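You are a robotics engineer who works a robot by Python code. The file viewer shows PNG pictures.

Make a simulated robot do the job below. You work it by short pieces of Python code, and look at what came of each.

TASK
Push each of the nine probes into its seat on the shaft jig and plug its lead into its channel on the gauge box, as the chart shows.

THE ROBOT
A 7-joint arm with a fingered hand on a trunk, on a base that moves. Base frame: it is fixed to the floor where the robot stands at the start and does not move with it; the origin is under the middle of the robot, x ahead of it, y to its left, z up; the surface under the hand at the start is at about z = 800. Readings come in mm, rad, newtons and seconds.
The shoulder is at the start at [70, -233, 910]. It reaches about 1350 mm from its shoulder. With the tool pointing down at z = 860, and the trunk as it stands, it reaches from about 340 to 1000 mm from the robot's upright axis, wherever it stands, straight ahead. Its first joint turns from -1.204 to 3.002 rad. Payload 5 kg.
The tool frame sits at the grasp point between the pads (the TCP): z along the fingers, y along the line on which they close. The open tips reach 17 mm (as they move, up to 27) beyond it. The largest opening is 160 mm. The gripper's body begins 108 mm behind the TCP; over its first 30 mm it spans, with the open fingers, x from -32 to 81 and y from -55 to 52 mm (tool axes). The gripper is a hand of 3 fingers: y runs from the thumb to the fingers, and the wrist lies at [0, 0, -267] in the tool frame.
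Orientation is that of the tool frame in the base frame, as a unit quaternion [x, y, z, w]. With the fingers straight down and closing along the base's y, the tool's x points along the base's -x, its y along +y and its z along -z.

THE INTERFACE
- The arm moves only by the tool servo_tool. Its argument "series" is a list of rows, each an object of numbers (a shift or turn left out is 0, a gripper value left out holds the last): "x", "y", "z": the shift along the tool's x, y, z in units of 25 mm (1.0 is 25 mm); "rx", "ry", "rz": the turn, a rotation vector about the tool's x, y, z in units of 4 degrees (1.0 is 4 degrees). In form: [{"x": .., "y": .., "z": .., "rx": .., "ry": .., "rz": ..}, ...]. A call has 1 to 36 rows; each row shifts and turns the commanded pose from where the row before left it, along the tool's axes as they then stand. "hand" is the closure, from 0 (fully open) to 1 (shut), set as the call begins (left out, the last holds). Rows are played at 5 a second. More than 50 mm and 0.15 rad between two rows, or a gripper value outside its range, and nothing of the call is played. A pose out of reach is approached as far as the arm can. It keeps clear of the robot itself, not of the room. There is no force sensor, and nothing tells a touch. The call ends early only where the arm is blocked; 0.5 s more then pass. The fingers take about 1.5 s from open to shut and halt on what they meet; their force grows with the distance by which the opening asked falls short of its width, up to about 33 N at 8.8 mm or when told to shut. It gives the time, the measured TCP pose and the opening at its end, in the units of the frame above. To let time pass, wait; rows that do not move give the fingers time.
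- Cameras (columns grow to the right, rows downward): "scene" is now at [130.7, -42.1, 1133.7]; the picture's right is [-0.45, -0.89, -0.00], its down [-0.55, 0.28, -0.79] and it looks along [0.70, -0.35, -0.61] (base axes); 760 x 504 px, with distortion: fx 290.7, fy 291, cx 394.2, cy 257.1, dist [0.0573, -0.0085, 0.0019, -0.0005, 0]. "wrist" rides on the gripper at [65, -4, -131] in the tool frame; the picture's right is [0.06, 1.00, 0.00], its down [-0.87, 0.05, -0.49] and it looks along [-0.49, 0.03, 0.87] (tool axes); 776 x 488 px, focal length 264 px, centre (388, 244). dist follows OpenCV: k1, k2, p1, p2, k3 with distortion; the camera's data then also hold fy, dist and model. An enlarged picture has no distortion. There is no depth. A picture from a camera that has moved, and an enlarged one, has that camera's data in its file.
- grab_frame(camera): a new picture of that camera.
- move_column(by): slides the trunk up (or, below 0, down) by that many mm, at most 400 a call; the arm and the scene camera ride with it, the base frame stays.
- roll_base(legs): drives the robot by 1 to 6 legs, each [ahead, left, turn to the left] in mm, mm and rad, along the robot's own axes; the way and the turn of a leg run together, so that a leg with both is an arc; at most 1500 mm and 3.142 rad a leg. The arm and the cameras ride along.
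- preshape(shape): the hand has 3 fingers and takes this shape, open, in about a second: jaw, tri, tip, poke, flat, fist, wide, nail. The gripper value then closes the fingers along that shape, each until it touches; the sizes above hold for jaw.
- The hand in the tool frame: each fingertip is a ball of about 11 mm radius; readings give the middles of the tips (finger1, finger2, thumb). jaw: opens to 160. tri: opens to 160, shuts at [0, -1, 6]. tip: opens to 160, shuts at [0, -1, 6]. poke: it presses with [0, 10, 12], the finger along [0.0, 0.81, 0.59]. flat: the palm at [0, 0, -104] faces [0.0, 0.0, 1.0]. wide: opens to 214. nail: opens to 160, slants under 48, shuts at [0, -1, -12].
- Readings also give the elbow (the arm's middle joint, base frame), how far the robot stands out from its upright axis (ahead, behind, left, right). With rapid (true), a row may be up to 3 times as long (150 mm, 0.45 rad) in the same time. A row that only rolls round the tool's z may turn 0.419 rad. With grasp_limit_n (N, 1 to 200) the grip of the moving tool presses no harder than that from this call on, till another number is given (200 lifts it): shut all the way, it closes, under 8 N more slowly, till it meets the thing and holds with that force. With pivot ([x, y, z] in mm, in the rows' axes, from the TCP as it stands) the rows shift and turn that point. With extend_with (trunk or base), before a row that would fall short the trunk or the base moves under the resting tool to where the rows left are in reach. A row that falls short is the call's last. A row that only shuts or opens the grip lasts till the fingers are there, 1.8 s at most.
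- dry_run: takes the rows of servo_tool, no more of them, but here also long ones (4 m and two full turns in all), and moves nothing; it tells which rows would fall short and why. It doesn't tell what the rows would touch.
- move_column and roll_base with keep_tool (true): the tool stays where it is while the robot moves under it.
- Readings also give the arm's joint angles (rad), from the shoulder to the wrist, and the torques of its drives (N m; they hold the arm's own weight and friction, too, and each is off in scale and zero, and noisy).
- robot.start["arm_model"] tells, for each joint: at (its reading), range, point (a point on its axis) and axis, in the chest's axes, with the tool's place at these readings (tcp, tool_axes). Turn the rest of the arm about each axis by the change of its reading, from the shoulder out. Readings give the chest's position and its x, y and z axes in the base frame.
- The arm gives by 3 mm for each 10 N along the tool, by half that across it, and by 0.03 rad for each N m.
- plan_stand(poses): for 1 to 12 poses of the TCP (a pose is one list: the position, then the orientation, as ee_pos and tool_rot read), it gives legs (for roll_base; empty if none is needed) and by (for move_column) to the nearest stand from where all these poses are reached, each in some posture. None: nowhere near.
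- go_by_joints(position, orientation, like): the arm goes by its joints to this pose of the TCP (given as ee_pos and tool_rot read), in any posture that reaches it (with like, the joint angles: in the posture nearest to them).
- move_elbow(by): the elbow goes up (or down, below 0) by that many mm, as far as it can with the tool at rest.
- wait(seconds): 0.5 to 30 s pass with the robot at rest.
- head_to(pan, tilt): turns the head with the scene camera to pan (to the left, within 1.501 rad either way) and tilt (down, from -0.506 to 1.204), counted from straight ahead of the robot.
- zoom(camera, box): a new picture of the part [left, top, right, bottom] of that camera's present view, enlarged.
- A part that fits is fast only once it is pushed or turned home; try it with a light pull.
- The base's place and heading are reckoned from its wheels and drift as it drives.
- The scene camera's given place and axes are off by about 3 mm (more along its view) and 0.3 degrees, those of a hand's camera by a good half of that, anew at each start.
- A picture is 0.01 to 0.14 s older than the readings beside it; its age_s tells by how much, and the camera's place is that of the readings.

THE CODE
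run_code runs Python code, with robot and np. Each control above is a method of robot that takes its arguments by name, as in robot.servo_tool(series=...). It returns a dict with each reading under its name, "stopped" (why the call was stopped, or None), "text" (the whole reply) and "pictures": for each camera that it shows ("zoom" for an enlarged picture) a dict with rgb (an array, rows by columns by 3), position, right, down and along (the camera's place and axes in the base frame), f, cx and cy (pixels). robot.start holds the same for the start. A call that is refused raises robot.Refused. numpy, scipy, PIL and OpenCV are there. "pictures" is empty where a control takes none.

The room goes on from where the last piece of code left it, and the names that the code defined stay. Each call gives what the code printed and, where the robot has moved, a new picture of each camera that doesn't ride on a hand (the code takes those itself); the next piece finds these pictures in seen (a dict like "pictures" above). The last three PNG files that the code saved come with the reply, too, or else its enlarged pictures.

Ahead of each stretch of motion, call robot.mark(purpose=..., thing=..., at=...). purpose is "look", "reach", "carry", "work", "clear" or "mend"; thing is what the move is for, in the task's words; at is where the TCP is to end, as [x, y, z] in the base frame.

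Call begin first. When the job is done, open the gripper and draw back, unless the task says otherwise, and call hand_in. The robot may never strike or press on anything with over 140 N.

Request:
begin()

```text
The code runs in /workdir/runs/start0.
clock: 0.0
ee_pos: [661.2, -209.0, 1158.3]
tool_rot: [-0.001, 1.0, 0.002, 0.003]
opening: 160.0
shape: jaw
fingertips: [[14.1, 90.6, 7.4], [-15.8, 90.6, 7.2], [-0.8, -92.2, 5.7]]
joint angles: [2.897, 0.243, -2.557, 1.525, -1.461, 1.232, 0.656]
joint torques: [25.04, -5.62, 5.11, -18.2, 0.09, 0.23, -0.19]
elbow: [233.3, -346.2, 1434.9]
trunk travel left (down, up): [-300.0, 640.0]
robot x, y, heading: [-0.3, 1.8, -0.001]
stands out: [720.0, 280.0, 280.0, 445.0]
chest position: [2.9, -3.1, 910.4]
chest axes: [[1.0, 0.0, -0.0031], [0.0, 1.0, 0.0028], [0.0031, -0.0028, 1.0]]
head pan, tilt: [-0.468, 0.658]
at 0 s; pictures: scene
```

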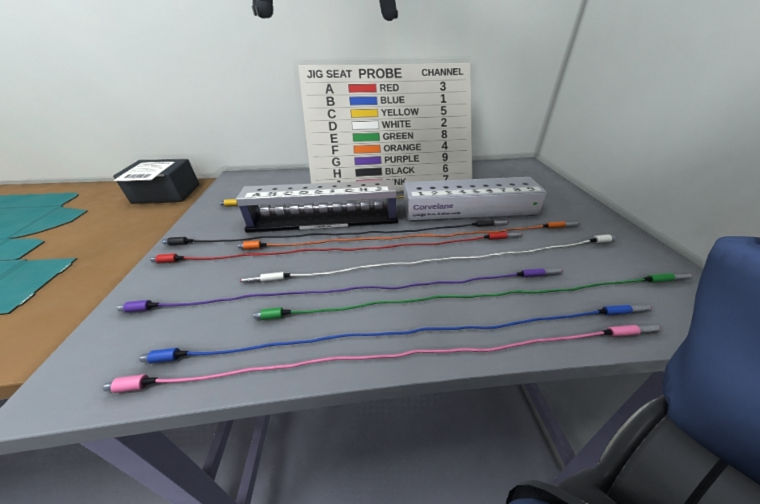

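```python
import pickle
from PIL import Image
print({k:v for k,v in robot.start.items() if k not in('pictures','text')})
s=robot.start['pictures']['scene']
print({k:v for k,v in s.items() if k!='rgb'})
z1=robot.zoom(camera='scene',box=[280,50,500,200])
z2=robot.zoom(camera='scene',box=[200,160,410,260])
w=robot.grab_frame(camera='wrist')
Image.fromarray(z1['pictures']['zoom']['rgb']).save('a.png')
Image.fromarray(z2['pictures']['zoom']['rgb']).save('b.png')
Image.fromarray(w['pictures']['wrist']['rgb']).save('c.png')
print(z1['text'])
print({k:v for k,v in z1['pictures']['zoom'].items() if k!='rgb'}, z1['pictures']['zoom']['rgb'].shape)
print({k:v for k,v in w['pictures']['wrist'].items() if k!='rgb'})
```

```text
{'stopped': None, 'clock': 0.0, 'ee_pos': [661.2, -209.0, 1158.3], 'tool_rot': [-0.001, 1.0, 0.002, 0.003], 'opening': 160.0, 'shape': 'jaw', 'fingertips': [[14.1, 90.6, 7.4], [-15.8, 90.6, 7.2], [-0.8, -92.2, 5.7]], 'joint angles': [2.897, 0.243, -2.557, 1.525, -1.461, 1.232, 0.656], 'joint torques': [25.04, -5.62, 5.11, -18.2, 0.09, 0.23, -0.19], 'elbow': [233.3, -346.2, 1434.9], 'trunk travel left (down, up)': [-300.0, 640.0], 'robot x, y, heading': [-0.3, 1.8, -0.001], 'stands out': [720.0, 280.0, 280.0, 445.0], 'chest position': [2.9, -3.1, 910.4], 'chest axes': [[1.0, 0.0, -0.0031], [0.0, 1.0, 0.0028], [0.0031, -0.0028, 1.0]], 'head pan, tilt': [-0.468, 0.658], 'arm_model': {'at': [2.8976, 0.24208, -2.55656, 1.52489, -1.46154, 1.2315, 0.65572], 'range': [[-1.15192, 2.96706], [-0.40143, 2.56563], [-2.56563, 2.56563], [0.03491, 2.51327], [-1.46608, 1.46608], [-2.00713, 2.00713], [-3.00197, 3.00197]], 'point': [[67.2, -142.7, 1.1], [67.2, -230.6, 1.4], [106.2, -270.6, 160.4], [229.0, -343.6, 528.5], [597.2, -131.0, 552.1], [651.7, -201.5, 521.5], [652.3, -201.6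, 466.5]], 'axis': [[0.0, -1.0, 0.0028], [0.9711, -0.0007, -0.2385], [0.2316, -0.2371, 0.9435], [-0.4885, 0.8103, 0.3236], [0.1927, -0.2615, 0.9458], [0.7926, 0.6097, 0.007], [0.0108, -0.0025, -0.9999]], 'slides': [False, False, False, False, False, False, False], 'tcp': [654.6, -202.2, 254.8], 'tool_axes': [[-0.9999, 0.0001, -0.0108], [0.0001, 1.0, -0.0025], [0.0108, -0.0025, -0.9999]]}}
{'position': array([ 130.7,  -42.1, 1133.7]), 'right': array([-0.4501, -0.893 , -0.0011]), 'down': array([-0.5487,  0.2776, -0.7886]), 'along': array([ 0.7045, -0.3543, -0.6149]), 'f': 290.7, 'cx': 394.2, 'cy': 257.1, 'fy': 291.0, 'dist': array([ 0.0573, -0.0085,  0.0019, -0.0005,  0.    ]), 'model': 'radial', 'age_s': 0.118}
3.46 times; it has an f, cx and cy of its own
{'position': array([ 130.7,  -42.1, 1133.7]), 'right': array([-0.4501, -0.893 , -0.0011]), 'down': array([-0.5487,  0.2776, -0.7886]), 'along': array([ 0.7045, -0.3543, -0.6149]), 'f': 1005.8, 'cx': 393.9, 'cy': 700.3, 'age_s': 0.118} (505, 760, 3)
{'position': array([ 596.5, -214.4, 1288. ]), 'right': array([-0.0626,  0.9981,  0.0042]), 'down': array([0.8664, 0.0523, 0.4967]), 'along': array([ 0.4955,  0.0346, -0.868 ]), 'f': 263.5, 'cx': 388.0, 'cy': 244.0, 'age_s': 0.126}
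at 0 s; pictures: a.png, b.png, c.png
```

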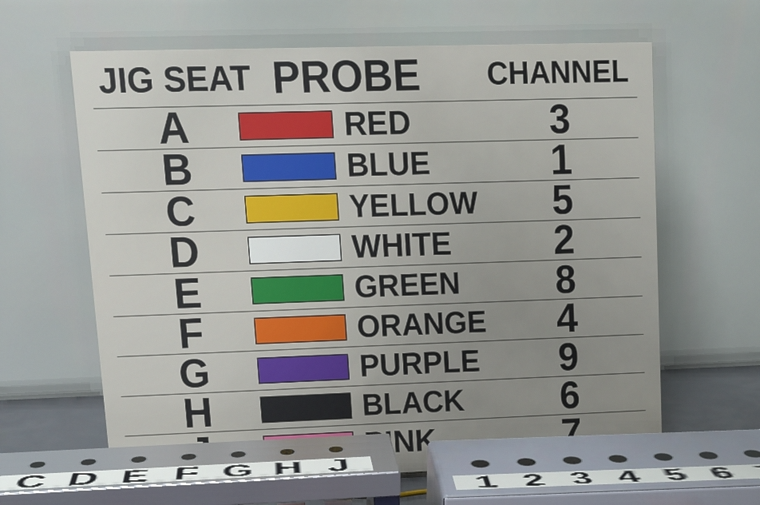

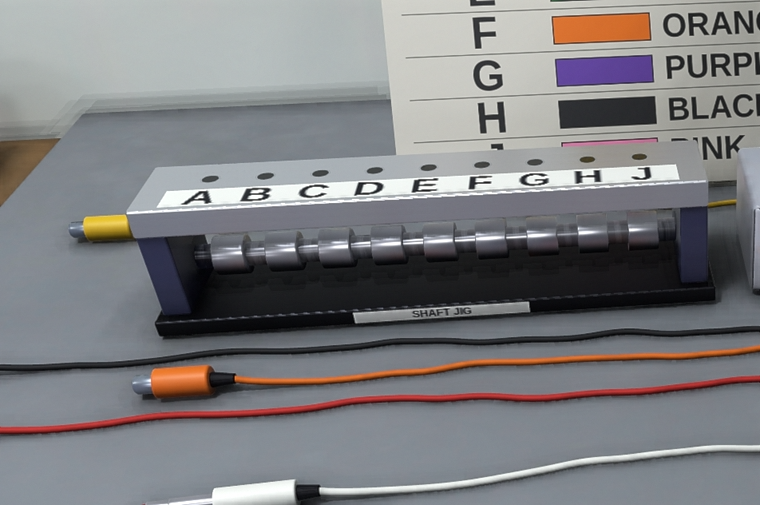

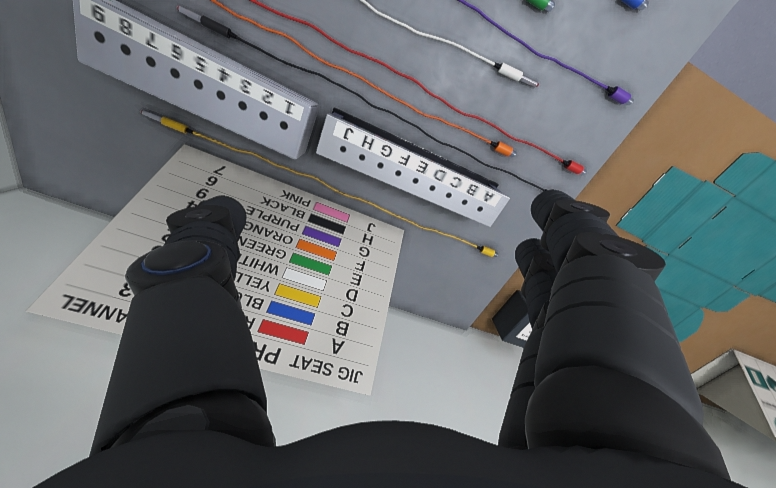

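```python
P={}
P['s0']=robot.start['pictures']['scene']; P['w0']=w['pictures']['wrist']
def zm(cam,box,name=None,fn=None):
    p=robot.zoom(camera=cam,box=box)['pictures']['zoom']
    if name: P[name]=p
    if fn: Image.fromarray(p['rgb']).save(fn)
    return p
zm('scene',[90,290,310,410],'sA','a.png')
zm('scene',[130,190,330,320],'sB','b.png')
zm('scene',[460,190,700,350],'sC','c.png')
```

```text
at 0 s; pictures: a.png, b.png, c.png
```

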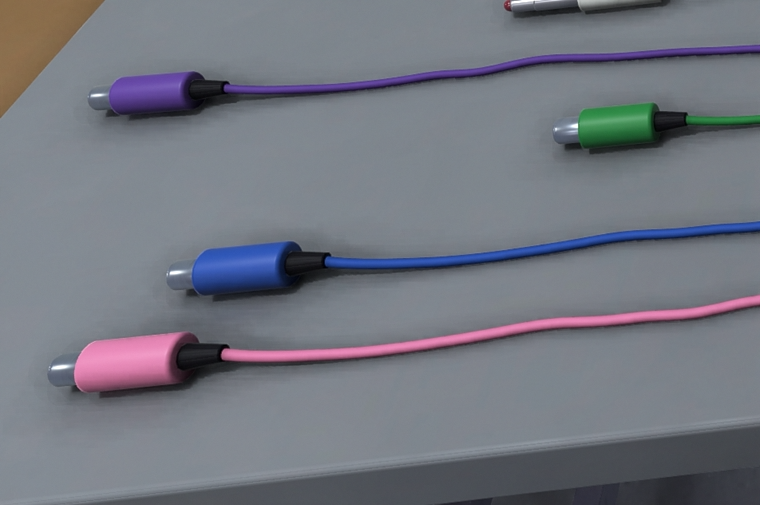

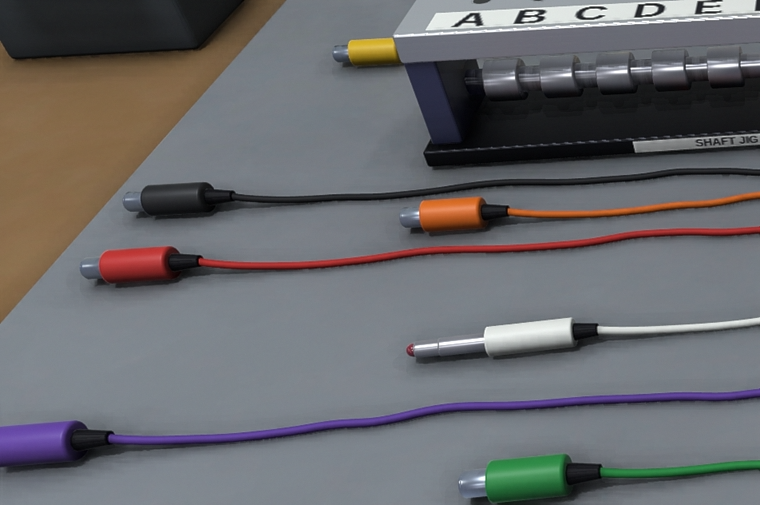

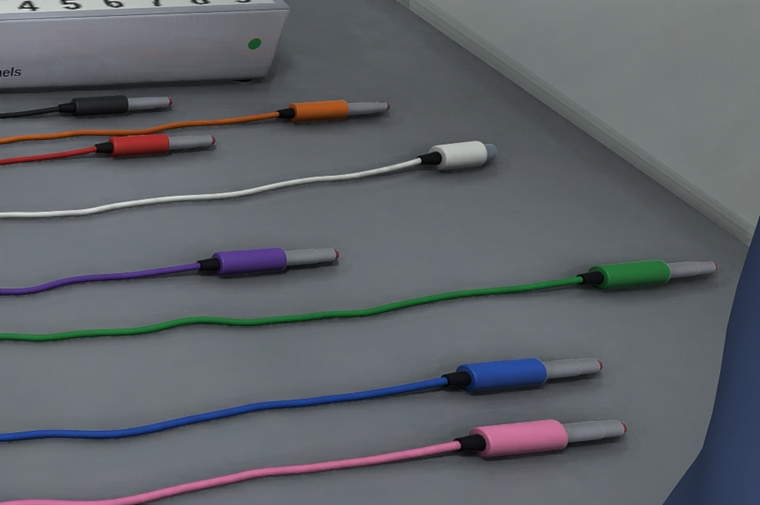

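```python
import cv2
from scipy.spatial.transform import Rotation as Rot
np.set_printoptions(precision=2,suppress=True,linewidth=150)
def ray(p,u,v):
    if 'dist' in p and p['dist'] is not None:
        K=np.array([[p['f'],0,p['cx']],[0,p.get('fy',p['f']),p['cy']],[0,0,1]])
        xy=cv2.undistortPoints(np.array([[[u,v]]],float),K,np.array(p['dist'],float))[0,0]
    else:
        xy=((u-p['cx'])/p['f'],(v-p['cy'])/p['f'])
    d=np.array(p['along'])+xy[0]*np.array(p['right'])+xy[1]*np.array(p['down'])
    return np.array(p['position'],float),d/np.linalg.norm(d)
def onz(p,u,v,z):
    o,d=ray(p,u,v); return o+d*(z-o[2])/d[2]
def proj(p,X):
    X=np.atleast_2d(X)-np.array(p['position'])
    c=np.stack([X@p['right'],X@p['down'],X@p['along']],1)
    if 'dist' in p and p['dist'] is not None:
        K=np.array([[p['f'],0,p['cx']],[0,p.get('fy',p['f']),p['cy']],[0,0,1]])
        return cv2.projectPoints(c,np.zeros(3),np.zeros(3),K,np.array(p['dist'],float))[0][:,0]
    return np.stack([p['cx']+p['f']*c[:,0]/c[:,2],p['cy']+p['f']*c[:,1]/c[:,2]],1)
def tri(obs):
    A=np.zeros((3,3));b=np.zeros(3);R=[]
    for p,u,v in obs:
        o,d=ray(p,u,v);M=np.eye(3)-np.outer(d,d);A+=M;b+=M@o;R.append((o,M))
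    X=np.linalg.solve(A,b)
    return X,[round(float(np.linalg.norm(M@(X-o))),1) for o,M in R]
zm('scene',[395,165,555,235],'sBox','a.png')
zm('wrist',[305,90,525,240],'wJig','b.png')
zm('wrist',[65,0,325,170],'wBox','c.png')
zm('scene',[235,165,405,240],'sJig')
```

```text
at 0 s; pictures: a.png, b.png, c.png
```

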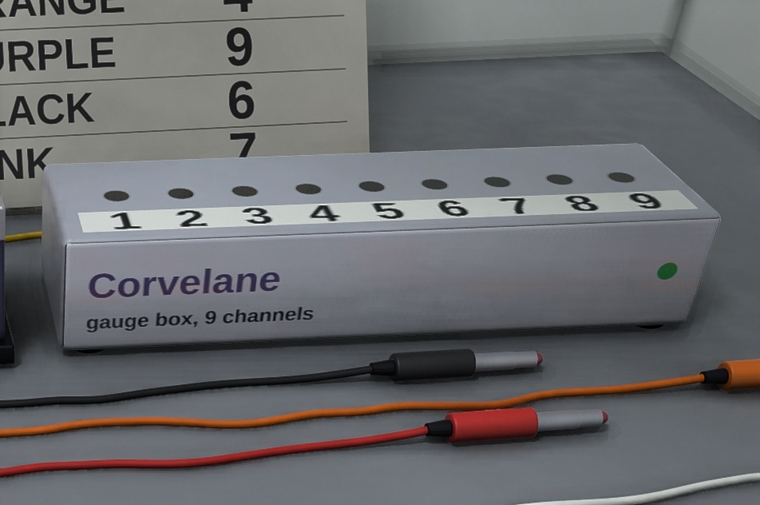

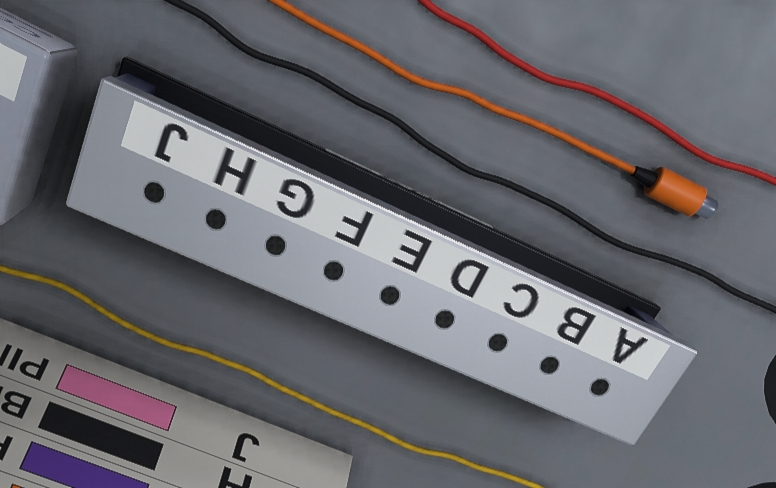

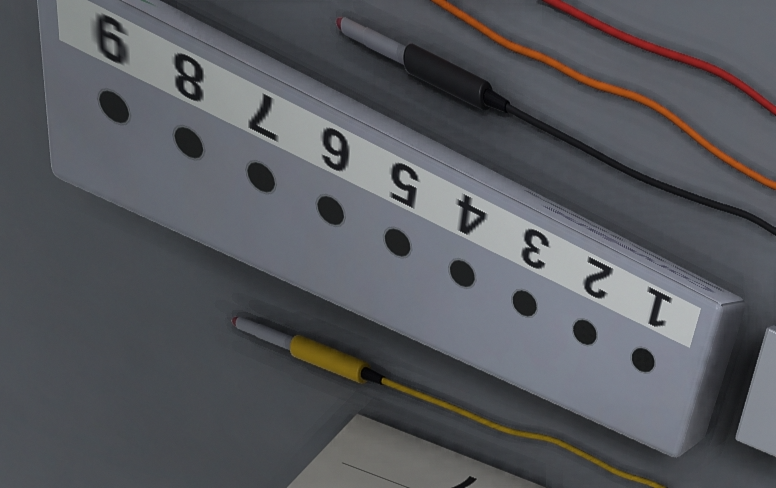

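```python
Image.fromarray(P['sJig']['rgb']).save('a.png')
def blob(p,u,v,r=16,rv=None):
    rv=rv or r
    g=cv2.cvtColor(p['rgb'],cv2.COLOR_RGB2GRAY).astype(float)
    u0,v0=int(u)-r,int(v)-rv
    sub=g[v0:v0+2*rv+1,u0:u0+2*r+1]
    bg=np.median(np.r_[sub[:,0],sub[:,-1]]); fg=np.percentile(sub[rv-1:rv+2,r-2:r+3],50)
    m=(sub<(bg+fg)/2).astype(np.uint8)
    n,l=cv2.connectedComponents(m); m=(l==l[rv,r])
    md=cv2.dilate(m.astype(np.uint8),np.ones((3,3)))>0
    wt=np.clip((bg-sub)/(bg-fg),0,1)*md
    yy,xx=np.mgrid[:sub.shape[0],:sub.shape[1]]
    return u0+(wt*xx).sum()/wt.sum(),v0+(wt*yy).sum()/wt.sum(),wt.sum()
sB=[(116,196),(180,193),(245,191),(308,188),(371,186),(434,184),(497,182),(559,179),(621,177)]
wB=[(643,359),(584,332),(524,303),(462,273),(397,242),(330,210),(261,177),(189,142),(114,106)]
sBc=[blob(P['sBox'],*q,20,9) for q in sB]; wBc=[blob(P['wBox'],*q,22) for q in wB]
BH=[]
for a,b in zip(sBc,wBc):
    X,e=tri([(P['sBox'],*a[:2]),(P['wBox'],*b[:2])]);BH.append(X);print(X,e,a,b)
BH=np.array(BH);print(np.linalg.norm(np.diff(BH,axis=0),axis=1))
```

```text
[ 648.3  -365.84  854.55] [0.8, 0.8] (np.float64(115.99118174449166), np.float64(195.5084866497998), np.float64(210.9378238341969)) (np.float64(642.6594780962682), np.float64(359.64480800432665), np.float64(430.8349514563107))
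[ 636.9  -393.89  854.66] [0.9, 0.9] (np.float64(180.3515059651868), np.float64(193.0978877371406), np.float64(210.84536082474227)) (np.float64(584.4046439495111), np.float64(331.7848403911601), np.float64(457.3990147783251))
[ 625.5  -421.92  854.72] [0.9, 0.9] (np.float64(244.30435916153925), np.float64(190.786734800292), np.float64(208.45652173913044)) (np.float64(524.1711390665922), np.float64(302.9337941694217), np.float64(480.2268041237113))
[ 614.09 -449.97  854.76] [1.0, 1.0] (np.float64(307.96460704607045), np.float64(188.55338753387534), np.float64(207.30337078651684)) (np.float64(461.8259050822606), np.float64(273.0489898009789), np.float64(504.09782608695645))
[ 602.71 -478.    854.93] [1.0, 1.0] (np.float64(371.2154901079137), np.float64(186.03782598920864), np.float64(206.88372093023253)) (np.float64(397.04538909544175), np.float64(242.13470589499474), np.float64(531.7828571428572))
[ 591.31 -506.04  854.93] [1.0, 1.0] (np.float64(434.141039688337), np.float64(183.87375213050888), np.float64(202.81481481481484)) (np.float64(330.1312905390293), np.float64(210.05807798404533), np.float64(562.2215568862275))
[ 579.91 -534.05  855.01] [1.1, 1.1] (np.float64(496.72534844340237), np.float64(181.55874690634363), np.float64(202.0263157894737)) (np.float64(260.6308038625797), np.float64(176.76525782088234), np.float64(594.1625))
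[ 568.52 -562.1   855.17] [1.1, 1.1] (np.float64(559.0407198943784), np.float64(179.0630255020499), np.float64(202.6901408450704)) (np.float64(188.3145990261767), np.float64(142.23611053310583), np.float64(632.3421052631579))
[ 557.13 -590.11  855.13] [1.1, 1.1] (np.float64(620.8465133531157), np.float64(176.988353115727), np.float64(201.19402985074626)) (np.float64(113.60987338050941), np.float64(106.39972282300569), np.float64(661.4305555555555))
[30.28 30.26 30.28 30.25 30.27 30.25 30.27 30.24]
at 0 s; pictures: a.png
```

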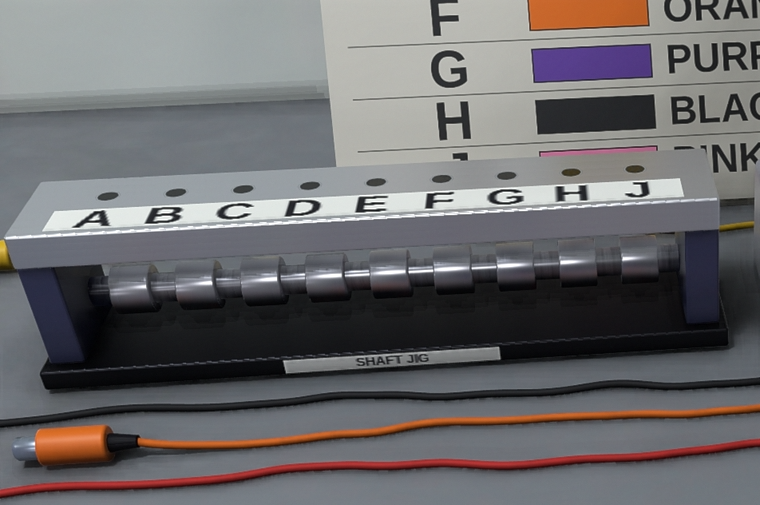

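```python
sJ=[(108,196),(176,192),(243,189),(309,186),(375,182),(441,179),(506,175),(571,172),(635,169)]
wJ=[(600,387),(550,365),(498,342),(445,319),(390,295),(333,270),(276,245),(215,219),(154,192)]
sJc=[blob(P['sJig'],*q,18,7) for q in sJ]; wJc=[blob(P['wJig'],*q,16) for q in wJ]
JH=[]
for a,b in zip(sJc,wJc):
    X,e=tri([(P['sJig'],*a[:2]),(P['wJig'],*b[:2])]);JH.append(X);print(X,e,np.array(a),np.array(b))
JH=np.array(JH);print(np.linalg.norm(np.diff(JH,axis=0),axis=1))
# hole diameters
def diam(p,c,X):
    o,d=ray(p,*c[:2]); dep=(X-o)@p['along']; 
    q=[onz(p,c[0]+a,c[1]+b,X[2]) for a,b in((0,0),(1,0),(0,1))]
    ar=np.linalg.norm(np.cross(q[1]-q[0],q[2]-q[0]))
    return 2*np.sqrt(c[2]*ar/np.pi)
print([round(diam(P['wJig'],c,X),1) for c,X in zip(wJc,JH)])
print([round(diam(P['wBox'],c,X),1) for c,X in zip(wBc,BH)])
zm('wrist',[470,40,650,190],'wL','a.png')
zm('wrist',[420,200,540,280],'wY','b.png')
zm('wrist',[120,80,240,160],'wYp','c.png')
```

```text
[755.81 -47.49 872.5 ] [0.5, 0.5] [107.46 195.85 128.81] [599.37 386.67 239.97]
[745.55 -75.94 872.47] [0.4, 0.4] [175.42 192.28 126.74] [549.09 364.73 246.19]
[ 735.26 -104.38  872.44] [0.3, 0.3] [242.73 188.79 125.06] [497.4  342.1  258.59]
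[ 725.   -132.86  872.41] [0.1, 0.1] [309.46 185.31 123.56] [444.18 318.89 271.24]
[ 714.73 -161.34  872.41] [0.0, 0.0] [375.6  181.85 124.59] [389.47 295.01 277.95]
[ 704.42 -189.85  872.43] [0.1, 0.1] [441.22 178.43 121.77] [333.08 270.36 290.89]
[ 694.13 -218.33  872.34] [0.3, 0.3] [506.15 175.28 119.44] [275.08 244.96 302.64]
[ 683.83 -246.82  872.38] [0.4, 0.4] [570.56 171.94 114.59] [215.32 218.85 315.81]
[ 673.51 -275.31  872.47] [0.5, 0.5] [634.42 168.58 112.15] [153.71 191.89 325.08]
[30.24 30.25 30.27 30.27 30.32 30.27 30.3  30.3 ]
[np.float64(9.4), np.float64(9.3), np.float64(9.4), np.float64(9.4), np.float64(9.3), np.float64(9.3), np.float64(9.3), np.float64(9.3), np.float64(9.2)]
[np.float64(11.7), np.float64(11.8), np.float64(11.8), np.float64(11.8), np.float64(11.7), np.float64(11.8), np.float64(11.8), np.float64(11.8), np.float64(11.7)]
at 0 s; pictures: a.png, b.png, c.png
```

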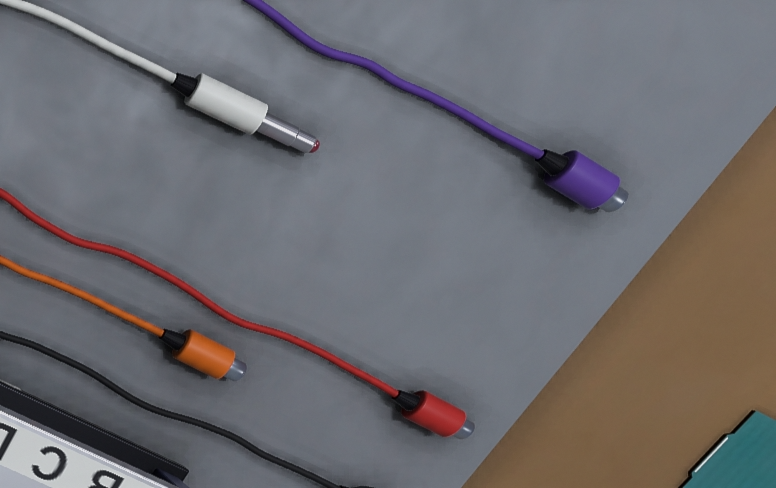

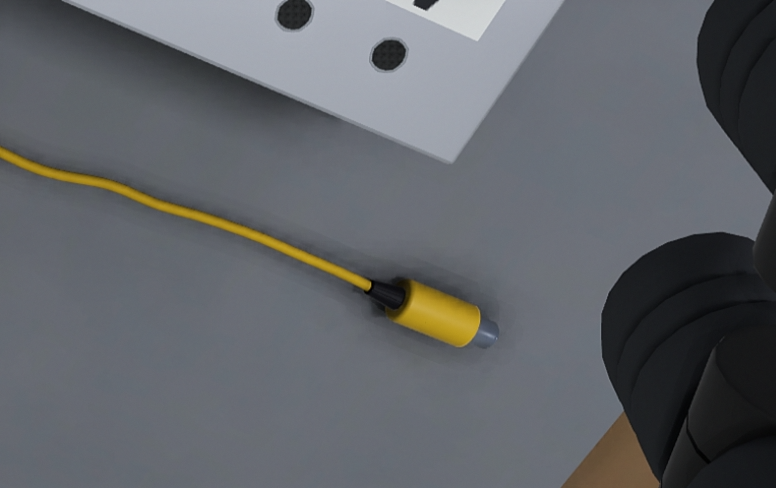

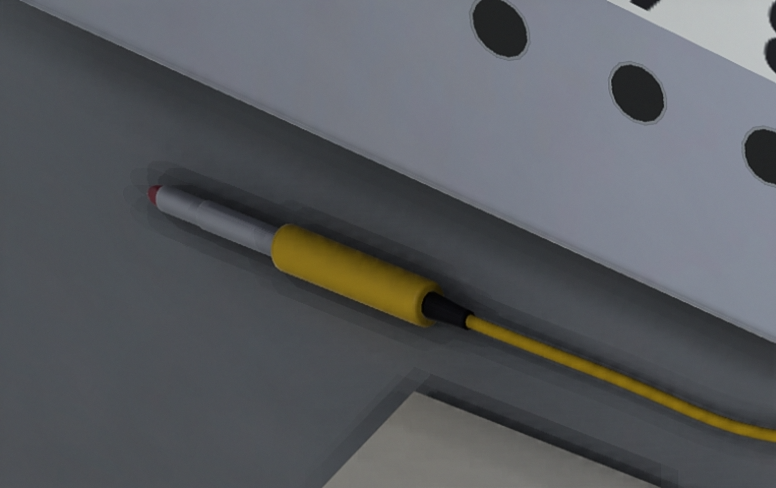

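```python
zm('scene',[130,190,330,320],'sB')
# white probe tip, etc.
print('white tip',tri([(P['sB'],407,350),(P['wL'],319,147)]))
print('white probe body front',tri([(P['sB'],486,342),(P['wL'],260,121)]))
print('white probe body back',tri([(P['sB'],574,332),(P['wL'],193,88)]))
print('white probe boot end',tri([(P['sB'],598,330),(P['wL'],176,79)]))
print('red boot end',tri([(P['sB'],200,261),(P['wL'],396,395)]))
print('orange boot end',tri([(P['sB'],509,211),(P['wL'],163,333)]))
print('purple boot end',tri([(P['sB'],110,438),(P['wL'],541,155)]))
print('red tip',tri([(P['sB'],84,268),(P['wL'],470,431)]))
print('orange tip',tri([(P['sB'],402,217),(P['wL'],243,373)]))
s0,w0=P['s0'],P['w0']
print('chart TL',tri([(s0,299,65),(w0,372,394)]))
print('chart TR',tri([(s0,470,63),(w0,27,315)]))
for q in((404,230),(185,145)): print('chart bottom',onz(w0,*q,800))
for q in((0,446),(380,405),(665,365),(0,407),(222,170),(535,157),(700,270)): print('table',q,onz(s0,*q,800))
for q in((688,63),(470,328),(20,188)): print('table w',q,onz(w0,*q,800))
ends={'pink':((104,386),(660,328)),'blue':((140,358),(651,307)),'green':((252,315),(692,276)),'purple':((117,307),(562,271)),'white':((613,238),(240,280)),'red':((151,259),(522,235)),'orange':((237,246),(578,224)),'black':((162,241),(508,222))}
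for k,(a,b) in ends.items():
    A=onz(s0,*a,807);B=onz(s0,*b,806);print(k,'plug',A,'probe',B,np.linalg.norm(A-B))
print('yellow',onz(P['wY'],492,336,807),onz(P['wYp'],150,195,806))
for q in((697,352),(635,445),(67,205),(103,77)): print('jig top',onz(P['wJig'],*q,872.4))
for q in((741,298),(680,457),(52,170)): print('box top',onz(P['wBox'],*q,855))
print(onz(P['sBox'],720,217,855),onz(P['sBox'],66,243,855))
```

```text
white tip (array([570.3 ,  24.31, 802.48]), [0.6, 0.6])
white probe body front (array([561.56,  -6.93, 801.37]), [0.3, 0.3])
white probe body back (array([550.62, -42.61, 801.52]), [0.1, 0.1])
white probe boot end (array([547.56, -51.95, 801.44]), [0.5, 0.5])
red boot end (array([683.09, 107.59, 802.2 ]), [1.0, 1.0])
orange boot end (array([659.07, -29.76, 802.29]), [0.8, 0.8])
purple boot end (array([566.86, 133.18, 803.33]), [0.7, 0.7])
red tip (array([699.6 , 155.77, 803.68]), [1.3, 1.3])
orange tip (array([676.57,  18.73, 803.19]), [1.0, 1.0])
chart TL (array([ 981.21, -215.3 , 1059.72]), [2.6, 2.6])
chart TR (array([ 849.17, -621.8 , 1058.25]), [1.2, 1.2])
chart bottom [ 839.74 -163.96  800.  ]
chart bottom [ 697.16 -562.22  800.  ]
table (0, 446) [420.36 244.03 800.  ]
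table (380, 405) [280.13 -99.22 800.  ]
table (665, 365) [ 171.68 -434.75  800.  ]
table (0, 407) [471.86 261.73 800.  ]
table (222, 170) [1112.81   29.    800.  ]
table (535, 157) [ 778.65 -879.74  800.  ]
table (700, 270) [ 249.38 -680.53  800.  ]
table w (688, 63) [527.25 245.49 800.  ]
table w (470, 328) [1114.72   34.91  800.  ]
table w (20, 188) [ 795.2  -897.23  800.  ]
pink plug [442.62 168.05 807.  ] probe [ 205.19 -482.54  806.  ] 692.561435140313
blue plug [466.78 139.33 807.  ] probe [ 232.49 -512.35  806.  ] 692.5118995514525
green plug [476.77  13.05 807.  ] probe [ 244.59 -640.72  806.  ] 693.7735495767638
purple plug [582.37 180.53 807.  ] probe [ 343.58 -468.4   806.  ] 691.4736504135348
white plug [ 368.13 -636.23  807.  ] probe [566.28  22.52 806.  ] 687.9075941975334
red plug [693.93 152.91 807.  ] probe [ 454.99 -492.56  806.  ] 688.2737957871509
orange plug [670.21  19.57 807.  ] probe [ 433.53 -625.88  806.  ] 687.48026768044
black plug [750.33 141.85 807.  ] probe [ 505.46 -504.21  806.  ] 690.9083797633491
yellow [884.42  41.6  807.  ] [ 648.1  -613.21  806.  ]
jig top [734.35  -1.63 872.4 ]
jig top [788.13 -19.71 872.4 ]
jig top [ 681.69 -316.25  872.4 ]
jig top [ 626.81 -296.77  872.4 ]
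box top [ 616.04 -313.15  855.  ]
box top [ 696.77 -352.38  855.  ]
box top [ 582.87 -631.57  855.  ]
[ 505.05 -595.29  855.  ] [ 615.62 -320.3   855.  ]
at 0 s; pictures: 015_zoom.png
```

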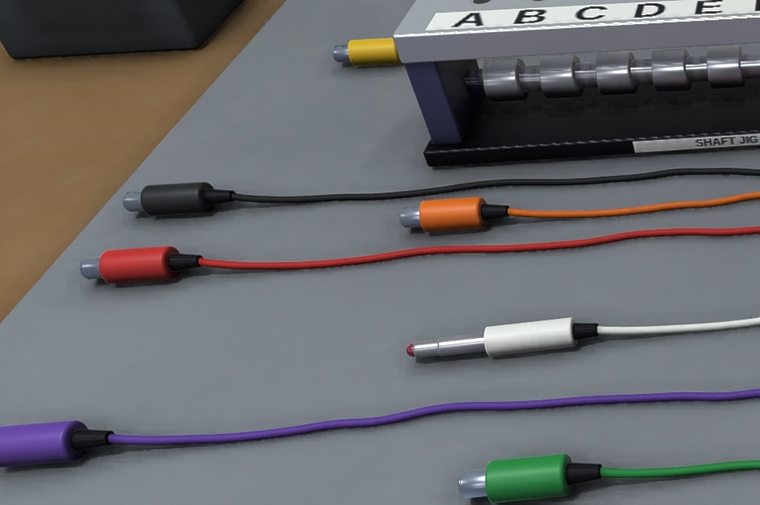

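```python
import time
from scipy.optimize import least_squares
AM=robot.start['arm_model']
q0=np.array(AM['at']);QR=np.array(AM['range']);PT=np.array(AM['point']);AX=np.array(AM['axis']);AX/=np.linalg.norm(AX,axis=1)[:,None]
T0=np.array(AM['tcp']);R0=np.array(AM['tool_axes']).T
def rod(a,t):
    K=np.array([[0,-a[2],a[1]],[a[2],0,-a[0]],[-a[1],a[0],0]]);return np.eye(3)+np.sin(t)*K+(1-np.cos(t))*K@K
def fk(q,chest=np.array([2.9,-3.1,910.4]),full=False):
    R=np.eye(3);t=np.zeros(3);pts=[];axs=[]
    for i in range(7):
        pts.append(R@PT[i]+t+chest);axs.append(R@AX[i])
        Ri=rod(AX[i],q[i]-q0[i]); t=t+R@(PT[i]-Ri@PT[i]); R=R@Ri
    if full: return R@T0+t+chest,R@R0,np.array(pts),np.array(axs)
    return R@T0+t+chest,R@R0
print(fk(q0,full=True))
ang=np.radians(-19.9)
V=np.array([np.cos(ang),np.sin(ang),0]);U=np.array([np.sin(ang),-np.cos(ang),0]);Z=np.array([0,0,1.])
def B(u,v,z): return u*U+v*V+z*Z
def T(X): X=np.array(X); return np.stack([X@U,X@V,X@Z],-1)
print(T(JH),T(BH))
def Rpick(yaw,th):
    # yaw: direction of the tip in table axes (deg from +u towards +v); th: lean from vertical
    a=np.cos(np.radians(yaw))*U+np.sin(np.radians(yaw))*V; t=np.radians(th)
    z=-Z*np.cos(t)+a*np.sin(t); x=a*np.cos(t)+Z*np.sin(t)
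    return np.stack([x,np.cross(z,x),z],1)
def Rins(yaw,ph): return Rpick(yaw,-ph)  # wrist leans towards yaw
def ik(p,R,qi,chest,w=0.0):
    def f(q):
        a,b=fk(q,chest); return np.r_[(a-p)/100,Rot.from_matrix(b@R.T).as_rotvec()*2,0.02*((q-QR.mean(1))/(QR[:,1]-QR[:,0])*2)**3]
    r=least_squares(f,np.clip(qi,QR[:,0]+1e-3,QR[:,1]-1e-3),bounds=(QR[:,0],QR[:,1]),max_nfev=60)
    e=f(r.x);return r.x,np.linalg.norm(e[:3])*100,np.linalg.norm(e[3:6])/2
zm('wrist',[100,170,300,420],None,'a.png');zm('wrist',[480,170,740,460],None,'b.png');zm('scene',[230,0,420,60],None,'c.png')
```

```text
(array([ 657.5, -205.3, 1165.2]), array([[-1.  ,  0.  ,  0.01],
       [ 0.  ,  1.  , -0.  ],
       [-0.01, -0.  , -1.  ]]), array([[  70.1, -145.8,  911.5],
       [  70.1, -233.7,  911.8],
       [ 109.1, -273.7, 1070.8],
       [ 231.9, -346.7, 1438.9],
       [ 600.1, -134.1, 1462.5],
       [ 654.6, -204.6, 1431.9],
       [ 655.2, -204.7, 1376.9]]), array([[ 0.  , -1.  ,  0.  ],
       [ 0.97, -0.  , -0.24],
       [ 0.23, -0.24,  0.94],
       [-0.49,  0.81,  0.32],
       [ 0.19, -0.26,  0.95],
       [ 0.79,  0.61,  0.01],
       [ 0.01, -0.  , -1.  ]]))
[[-212.61  726.84  872.5 ]
 [-182.37  726.88  872.47]
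 [-152.12  726.88  872.44]
 [-121.85  726.93  872.41]
 [ -91.57  726.97  872.41]
 [ -61.25  726.98  872.43]
 [ -30.98  727.    872.34]
 [  -0.68  727.01  872.38]
 [  29.62  727.    872.47]] [[123.33 734.12 854.55]
 [153.59 732.94 854.66]
 [183.82 731.76 854.72]
 [214.08 730.58 854.76]
 [244.31 729.42 854.93]
 [274.55 728.25 854.93]
 [304.78 727.06 855.01]
 [335.02 725.9  855.17]
 [365.24 724.72 855.13]]
at 0 s; pictures: a.png, b.png, c.png
```

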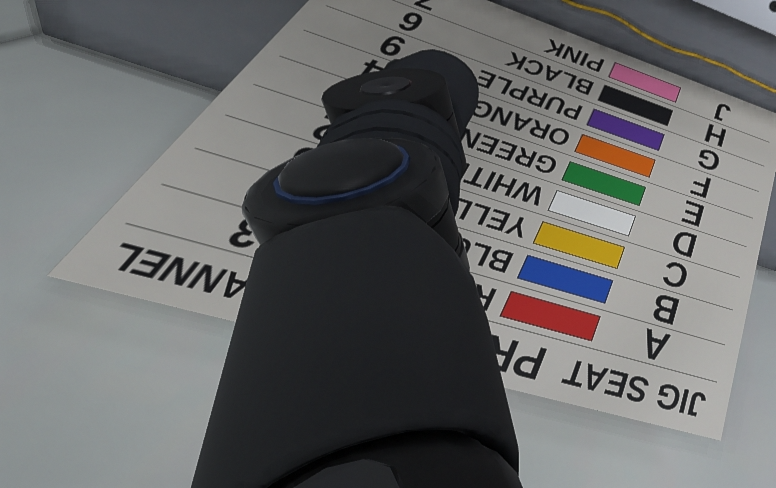

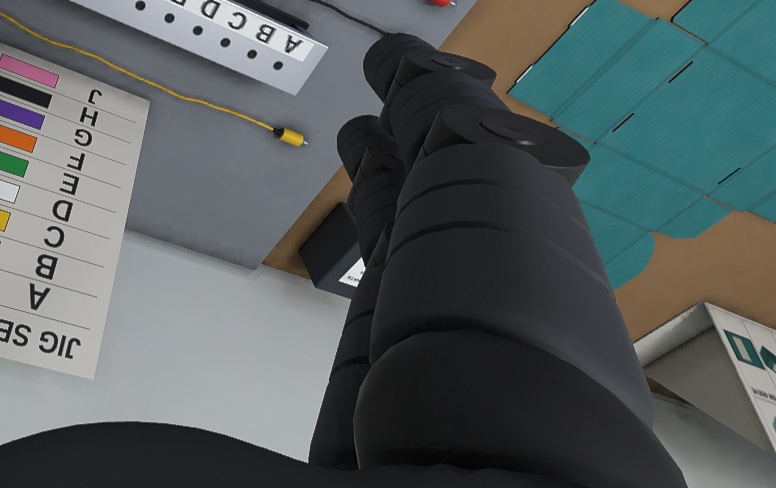

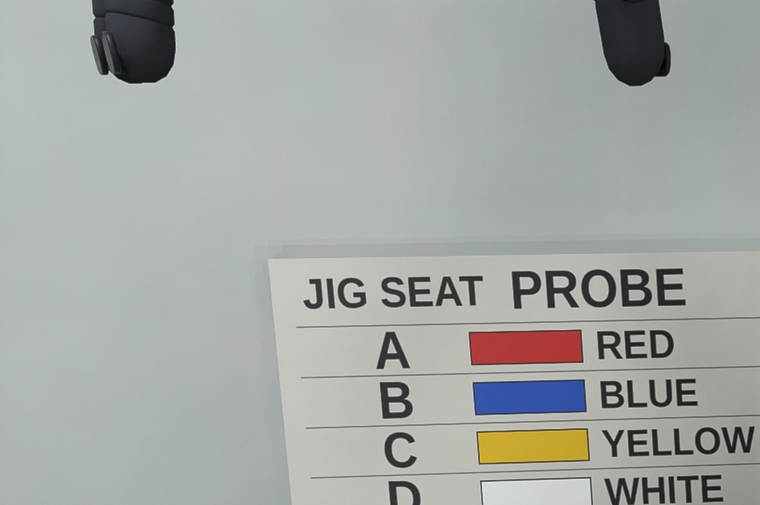

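```python
def margin(q): return np.min(np.minimum(q-QR[:,0],QR[:,1]-q))
rng=np.random.default_rng(0)
def best(p,R,h,seeds):
    ch=np.array([2.9,-3.1,910.4+h]);out=[]
    for qi in seeds:
        q,e,er=ik(p,R,qi,ch)
        if e<3 and er<0.02: out.append((margin(q),q))
    return out
poses={'blackP':(B(250,648,812),Rpick(0,35)),'pinkP':(B(333,358,812),Rpick(0,55)),'greenP':(B(468,449,812),Rpick(0,55)),'yelP':(B(304,819,812),Rpick(0,35)),
'A':(B(-213,727,895),Rins(-20,35)),'J':(B(30,727,895),Rins(-20,35)),
'blackG':(B(-365,657,812),Rpick(180,55)),'pinkG':(B(-285,358,812),Rpick(180,55)),'yelG':(B(-316,817,812),Rpick(180,55)),
'1L':(B(123,734,872),Rins(200,35)),'9L':(B(365,725,872),Rins(200,35)),'1R':(B(123,734,872),Rins(-20,35)),'9R':(B(365,725,872),Rins(-20,35))}
for h in (100,250,400):
    print('h',h)
    for k,(p,R) in poses.items():
        seeds=[q0,np.array([1.2,0.8,-1.0,1.6,0,0.5,0]),np.array([0.5,0.5,0,1.6,0,0.,0.]),np.array([1.5,1.0,-1.5,1.6,0,1,2.]),np.array([1.5,1.0,-1.5,1.6,0,1,-2.])]
        o=best(p,R,h,seeds)
        o.sort(key=lambda a:-a[0])
        print(k,[(round(m,2),q.round(2).tolist()) for m,q in o[:1]], fk(o[0][1],np.array([2.9,-3.1,910.4+h]),True)[2][3].round() if o else None)
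```

```text
h 100
blackP [(np.float64(0.0), [-0.65, 2.57, 0.5, 2.27, -1.42, 0.36, -0.04])] [ 385. -523. 1378.]
pinkP [] None
greenP [] None
yelP [] None
A [(np.float64(0.44), [1.99, 0.78, -1.72, 2.08, -1.0, 0.05, 0.52])] [ 462. -600. 1182.]
J [(np.float64(0.3), [2.0, 1.24, -1.66, 2.22, -1.13, 0.21, 0.23])] [ 267. -753. 1102.]
blackG [(np.float64(0.01), [1.79, 0.68, -1.85, 2.06, -0.42, -0.07, -2.99])] [ 521. -558. 1103.]
pinkG [] None
yelG [(np.float64(0.15), [1.22, 0.67, -1.0, 1.74, -1.02, 0.03, 2.85])] [ 509. -558.  873.]
1L [(np.float64(0.0), [2.51, 0.36, -2.57, 2.1, -1.36, 0.37, 2.79])] [ 410. -412. 1423.]
9L [(np.float64(0.08), [-0.37, 2.49, 0.19, 2.22, -1.32, 0.14, 2.52])] [ 266. -570. 1419.]
1R [(np.float64(0.3), [-0.21, 1.95, 0.3, 2.21, -0.75, 0.34, 0.11])] [ 150. -752. 1217.]
9R [(np.float64(0.47), [0.58, 1.99, -0.59, 2.05, -0.83, 0.61, -0.33])] [ -19. -755. 1204.]
h 250
blackP [(np.float64(0.0), [2.16, 0.64, -2.57, 2.23, -1.43, 0.12, 0.09])] [ 472. -551. 1396.]
pinkP [] None
greenP [] None
yelP [(np.float64(0.0), [2.1, 0.71, -2.57, 1.81, -1.47, 0.07, -0.33])] [ 465. -583. 1360.]
A [(np.float64(0.42), [1.7, 0.8, -1.67, 2.1, -0.96, -0.17, 0.4])] [ 487. -608. 1213.]
J [(np.float64(0.27), [1.58, 1.28, -1.52, 2.24, -1.01, -0.01, 0.1])] [ 268. -761. 1168.]
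blackG [(np.float64(0.19), [0.86, 0.57, -0.92, 1.97, -0.98, -0.31, 2.81])] [ 458. -511.  863.]
pinkG [] None
yelG [(np.float64(0.37), [0.97, 0.63, -0.92, 1.67, -0.97, -0.05, 2.63])] [ 473. -540.  915.]
1L [(np.float64(0.02), [2.25, 0.38, -2.55, 2.1, -1.32, 0.16, 2.95])] [ 501. -424. 1469.]
9L [(np.float64(0.14), [-0.66, 2.42, 0.22, 2.23, -1.26, -0.09, 2.67])] [ 361. -596. 1479.]
1R [(np.float64(0.31), [1.36, 1.44, -1.33, 2.21, -1.01, 0.07, -0.09])] [ 179. -786. 1150.]
9R [(np.float64(0.47), [0.92, 1.82, -1.06, 2.05, -0.86, 0.4, -0.47])] [  -3. -786. 1241.]
h 400
blackP [(np.float64(0.0), [1.87, 0.61, -2.57, 2.1, -1.34, -0.07, 0.14])] [ 530. -537. 1425.]
pinkP [] None
greenP [] None
yelP [(np.float64(0.04), [1.84, 0.69, -2.53, 1.7, -1.36, -0.05, -0.29])] [ 510. -573. 1404.]
A [(np.float64(0.49), [1.35, 0.79, -1.55, 2.03, -0.9, -0.36, 0.17])] [ 480. -608. 1221.]
J [(np.float64(0.35), [1.11, 1.25, -1.32, 2.17, -0.87, -0.19, -0.11])] [ 264. -756. 1229.]
blackG [(np.float64(0.54), [0.59, 0.49, -0.81, 1.82, -0.91, -0.36, 2.46])] [ 376. -474.  905.]
pinkG [(np.float64(0.16), [0.2, 0.56, -0.88, 2.35, -0.76, -0.75, 2.43])] [ 190. -510.  836.]
yelG [(np.float64(0.57), [0.78, 0.56, -0.89, 1.53, -0.89, -0.07, 2.39])] [ 434. -510.  983.]
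1L [(np.float64(0.0), [1.91, 0.46, -2.42, 2.0, -1.42, -0.08, 3.0])] [ 565. -459. 1458.]
9L [(np.float64(0.0), [2.02, 0.93, -2.57, 2.12, -1.45, -0.37, 2.72])] [ 400. -672. 1436.]
1R [(np.float64(0.39), [0.87, 1.39, -1.13, 2.13, -0.81, -0.08, -0.28])] [ 183. -780. 1239.]
9R [(np.float64(0.54), [1.25, 1.72, -1.63, 1.97, -0.71, 0.27, -0.6])] [  26. -795. 1326.]
at 0 s; pictures: none, as the robot has not moved
```

```python
def ik2(p,R,qi,chest,it=60):
    q=np.clip(np.array(qi,float),QR[:,0]+.01,QR[:,1]-.01);mid=QR.mean(1);hw=(QR[:,1]-QR[:,0])/2
    for k in range(it):
        a,b,pts,axs=fk(q,chest,True)
        e=np.r_[(p-a)/300,Rot.from_matrix(R@b.T).as_rotvec()]
        J=np.r_[np.cross(axs,a-pts).T/300,axs.T]
        Ji=J.T@np.linalg.inv(J@J.T+1e-3*np.eye(6))
        m=np.minimum(q-QR[:,0],QR[:,1]-q)
        g=-np.sign(q-mid)*np.exp(-m/0.25)
        dq=Ji@e+(np.eye(7)-Ji@J)@g*(0.5 if k<it-6 else 0)
        n=np.abs(dq).max()
        if n>0.4:dq*=0.4/n
        q=np.clip(q+dq,QR[:,0],QR[:,1])
    a,b=fk(q,chest)
    return q,np.linalg.norm(p-a),np.linalg.norm(Rot.from_matrix(R@b.T).as_rotvec())
seeds=[q0,np.array([1.2,0.8,-1.0,1.6,0,0.5,0]),np.array([0.3,0.5,0,1.6,0,0.,0.]),np.array([1.5,1.0,-1.5,1.6,0,1,2.]),np.array([-0.5,2.2,0.3,2,-1,0,0.])]
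def scan(h,sh,poses):
    ch=np.array([2.9,-3.1,910.4+h])+sh;res={}
    for k,(p,R) in poses.items():
        o=[]
        for s in seeds:
            q,e,er=ik2(p,R,s,ch,40)
            if e<3 and er<0.02:o.append((margin(q),q))
        o.sort(key=lambda a:-a[0]);res[k]=o[0] if o else (-1,None)
    return res
for h,sh in ((500,B(0,0,0)),(620,B(0,0,0)),(400,B(-150,-50,0)),(550,B(-150,-50,0)),(400,B(-250,-50,0)),(550,B(-250,-50,0))):
    r=scan(h,sh,poses);print(h,T(sh),{k:round(float(v[0]),2) for k,v in r.items()})
```

```text
500 [0. 0. 0.] {'blackP': 0.08, 'pinkP': -1.0, 'greenP': -1.0, 'yelP': 0.09, 'A': 0.58, 'J': 0.44, 'blackG': 0.66, 'pinkG': 0.33, 'yelG': 0.71, '1L': 0.0, '9L': 0.02, '1R': 0.49, '9R': 0.63}
620 [0. 0. 0.] {'blackP': 0.12, 'pinkP': -1.0, 'greenP': 0.04, 'yelP': 0.15, 'A': 0.72, 'J': 0.6, 'blackG': 0.84, 'pinkG': 0.55, 'yelG': 0.81, '1L': 0.06, '9L': 0.19, '1R': 0.65, '9R': 0.79}
400 [-150.  -50.    0.] {'blackP': 0.05, 'pinkP': -1.0, 'greenP': 0.08, 'yelP': 0.16, 'A': 0.48, 'J': 0.49, 'blackG': 0.54, 'pinkG': 0.09, 'yelG': 0.61, '1L': 0.03, '9L': 0.32, '1R': 0.58, '9R': 0.82}
550 [-150.  -50.    0.] {'blackP': 0.09, 'pinkP': 0.0, 'greenP': 0.15, 'yelP': 0.19, 'A': 0.63, 'J': 0.63, 'blackG': 0.73, 'pinkG': 0.35, 'yelG': 0.77, '1L': 0.08, '9L': 0.26, '1R': 0.73, '9R': 0.98}
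400 [-250.  -50.    0.] {'blackP': 0.14, 'pinkP': 0.01, 'greenP': 0.22, 'yelP': 0.31, 'A': 0.46, 'J': 0.55, 'blackG': 0.57, 'pinkG': 0.06, 'yelG': 0.64, '1L': 0.15, '9L': 0.45, '1R': 0.67, '9R': 0.8}
550 [-250.  -50.    0.] {'blackP': 0.11, 'pinkP': 0.09, 'greenP': 0.24, 'yelP': 0.33, 'A': 0.61, 'J': 0.69, 'blackG': 0.74, 'pinkG': 0.33, 'yelG': 0.78, '1L': 0.12, '9L': 0.37, '1R': 0.82, '9R': 0.98}
at 0 s; pictures: none, as the robot has not moved
```

```python
def scan2(h,bu,bv,hd,poses):
    Rz=rod(Z,np.radians(hd));base=B(bu,bv,0)
    ps={k:(Rz.T@(p-base),Rz.T@R) for k,(p,R) in poses.items()}
    return scan(h,np.zeros(3),ps)
poses={'blackP':(B(250,648,812),Rpick(0,40)),'pinkP':(B(333,358,812),Rpick(0,50)),'greenP':(B(468,449,812),Rpick(0,50)),'redP':(B(257,596,812),Rpick(0,50)),'yelP':(B(304,819,812),Rpick(0,40)),
'A':(B(-213,727,895),Rins(-20,40)),'J':(B(30,727,895),Rins(-20,40)),
'blackG':(B(-365,657,812),Rpick(180,50)),'pinkG':(B(-285,358,812),Rpick(180,50)),'yelG':(B(-316,817,812),Rpick(180,50)),
'1L':(B(123,734,872),Rins(210,40)),'1R':(B(123,734,872),Rins(-20,40)),'9R':(B(365,725,872),Rins(-20,40))}
t=time.time()
for h,bu,bv,hd in ((620,0,0,-20),(620,0,0,-50),(620,-100,-50,-40),(620,-200,-50,-20),(620,-200,-50,-50),(450,-200,-50,-50),(450,-200,-50,-20),(450,-200,-150,-20),(450,-200,-150,-40),(300,-200,-150,-40),(620,-100,-150,-20)):
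    r=scan2(h,bu,bv,hd,poses);print(h,bu,bv,hd,{k:round(float(v[0]),2) for k,v in r.items()})
print(time.time()-t)
```

```text
620 0 0 -20 {'blackP': 0.07, 'pinkP': -1.0, 'greenP': 0.05, 'redP': 0.0, 'yelP': 0.08, 'A': 0.78, 'J': 0.75, 'blackG': 0.55, 'pinkG': 0.65, 'yelG': 0.47, '1L': 0.08, '1R': 0.8, '9R': 0.89}
620 0 0 -50 {'blackP': -1.0, 'pinkP': 0.0, 'greenP': 0.04, 'redP': -1.0, 'yelP': 0.17, 'A': 0.23, 'J': 0.56, 'blackG': 0.02, 'pinkG': 0.48, 'yelG': -1.0, '1L': 0.22, '1R': 0.65, '9R': 0.76}
620 -100 -50 -40 {'blackP': 0.06, 'pinkP': 0.03, 'greenP': 0.12, 'redP': -1.0, 'yelP': 0.37, 'A': 0.5, 'J': 0.8, 'blackG': 0.29, 'pinkG': 0.71, 'yelG': 0.0, '1L': 0.28, '1R': 0.8, '9R': 0.76}
620 -200 -50 -20 {'blackP': 0.11, 'pinkP': 0.11, 'greenP': 0.24, 'redP': 0.05, 'yelP': 0.17, 'A': 0.87, 'J': 0.87, 'blackG': 0.75, 'pinkG': 0.55, 'yelG': 0.7, '1L': 0.28, '1R': 0.87, '9R': 0.8}
620 -200 -50 -50 {'blackP': 0.07, 'pinkP': 0.11, 'greenP': 0.19, 'redP': -1.0, 'yelP': 0.23, 'A': 0.44, 'J': 0.68, 'blackG': 0.24, 'pinkG': 0.73, 'yelG': -1.0, '1L': 0.4, '1R': 0.71, '9R': 0.57}
450 -200 -50 -50 {'blackP': 0.08, 'pinkP': -1.0, 'greenP': 0.03, 'redP': 0.0, 'yelP': 0.04, 'A': 0.48, 'J': 0.74, 'blackG': 0.32, 'pinkG': 0.45, 'yelG': 0.1, '1L': 0.16, '1R': 0.72, '9R': 0.64}
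450 -200 -50 -20 {'blackP': 0.06, 'pinkP': -1.0, 'greenP': 0.09, 'redP': -1.0, 'yelP': 0.08, 'A': 0.67, 'J': 0.71, 'blackG': 0.6, 'pinkG': 0.24, 'yelG': 0.65, '1L': 0.11, '1R': 0.8, '9R': 0.67}
450 -200 -150 -20 {'blackP': 0.07, 'pinkP': -1.0, 'greenP': 0.11, 'redP': 0.0, 'yelP': 0.08, 'A': 0.81, 'J': 0.8, 'blackG': 0.64, 'pinkG': 0.4, 'yelG': 0.67, '1L': 0.14, '1R': 0.79, '9R': 0.67}
450 -200 -150 -40 {'blackP': 0.08, 'pinkP': -1.0, 'greenP': 0.05, 'redP': 0.0, 'yelP': 0.03, 'A': 0.56, 'J': 0.74, 'blackG': 0.39, 'pinkG': 0.56, 'yelG': 0.08, '1L': 0.22, '1R': 0.73, '9R': 0.57}
300 -200 -150 -40 {'blackP': 0.08, 'pinkP': 0.0, 'greenP': 0.01, 'redP': 0.01, 'yelP': 0.04, 'A': 0.59, 'J': 0.73, 'blackG': 0.44, 'pinkG': 0.28, 'yelG': 0.21, '1L': 0.17, '1R': 0.7, '9R': 0.55}
620 -100 -150 -20 {'blackP': 0.09, 'pinkP': 0.01, 'greenP': 0.14, 'redP': 0.0, 'yelP': 0.17, 'A': 0.81, 'J': 0.85, 'blackG': 0.57, 'pinkG': 0.74, 'yelG': 0.18, '1L': 0.3, '1R': 0.86, '9R': 0.82}
19.56807780265808
at 0 s; pictures: none, as the robot has not moved
```

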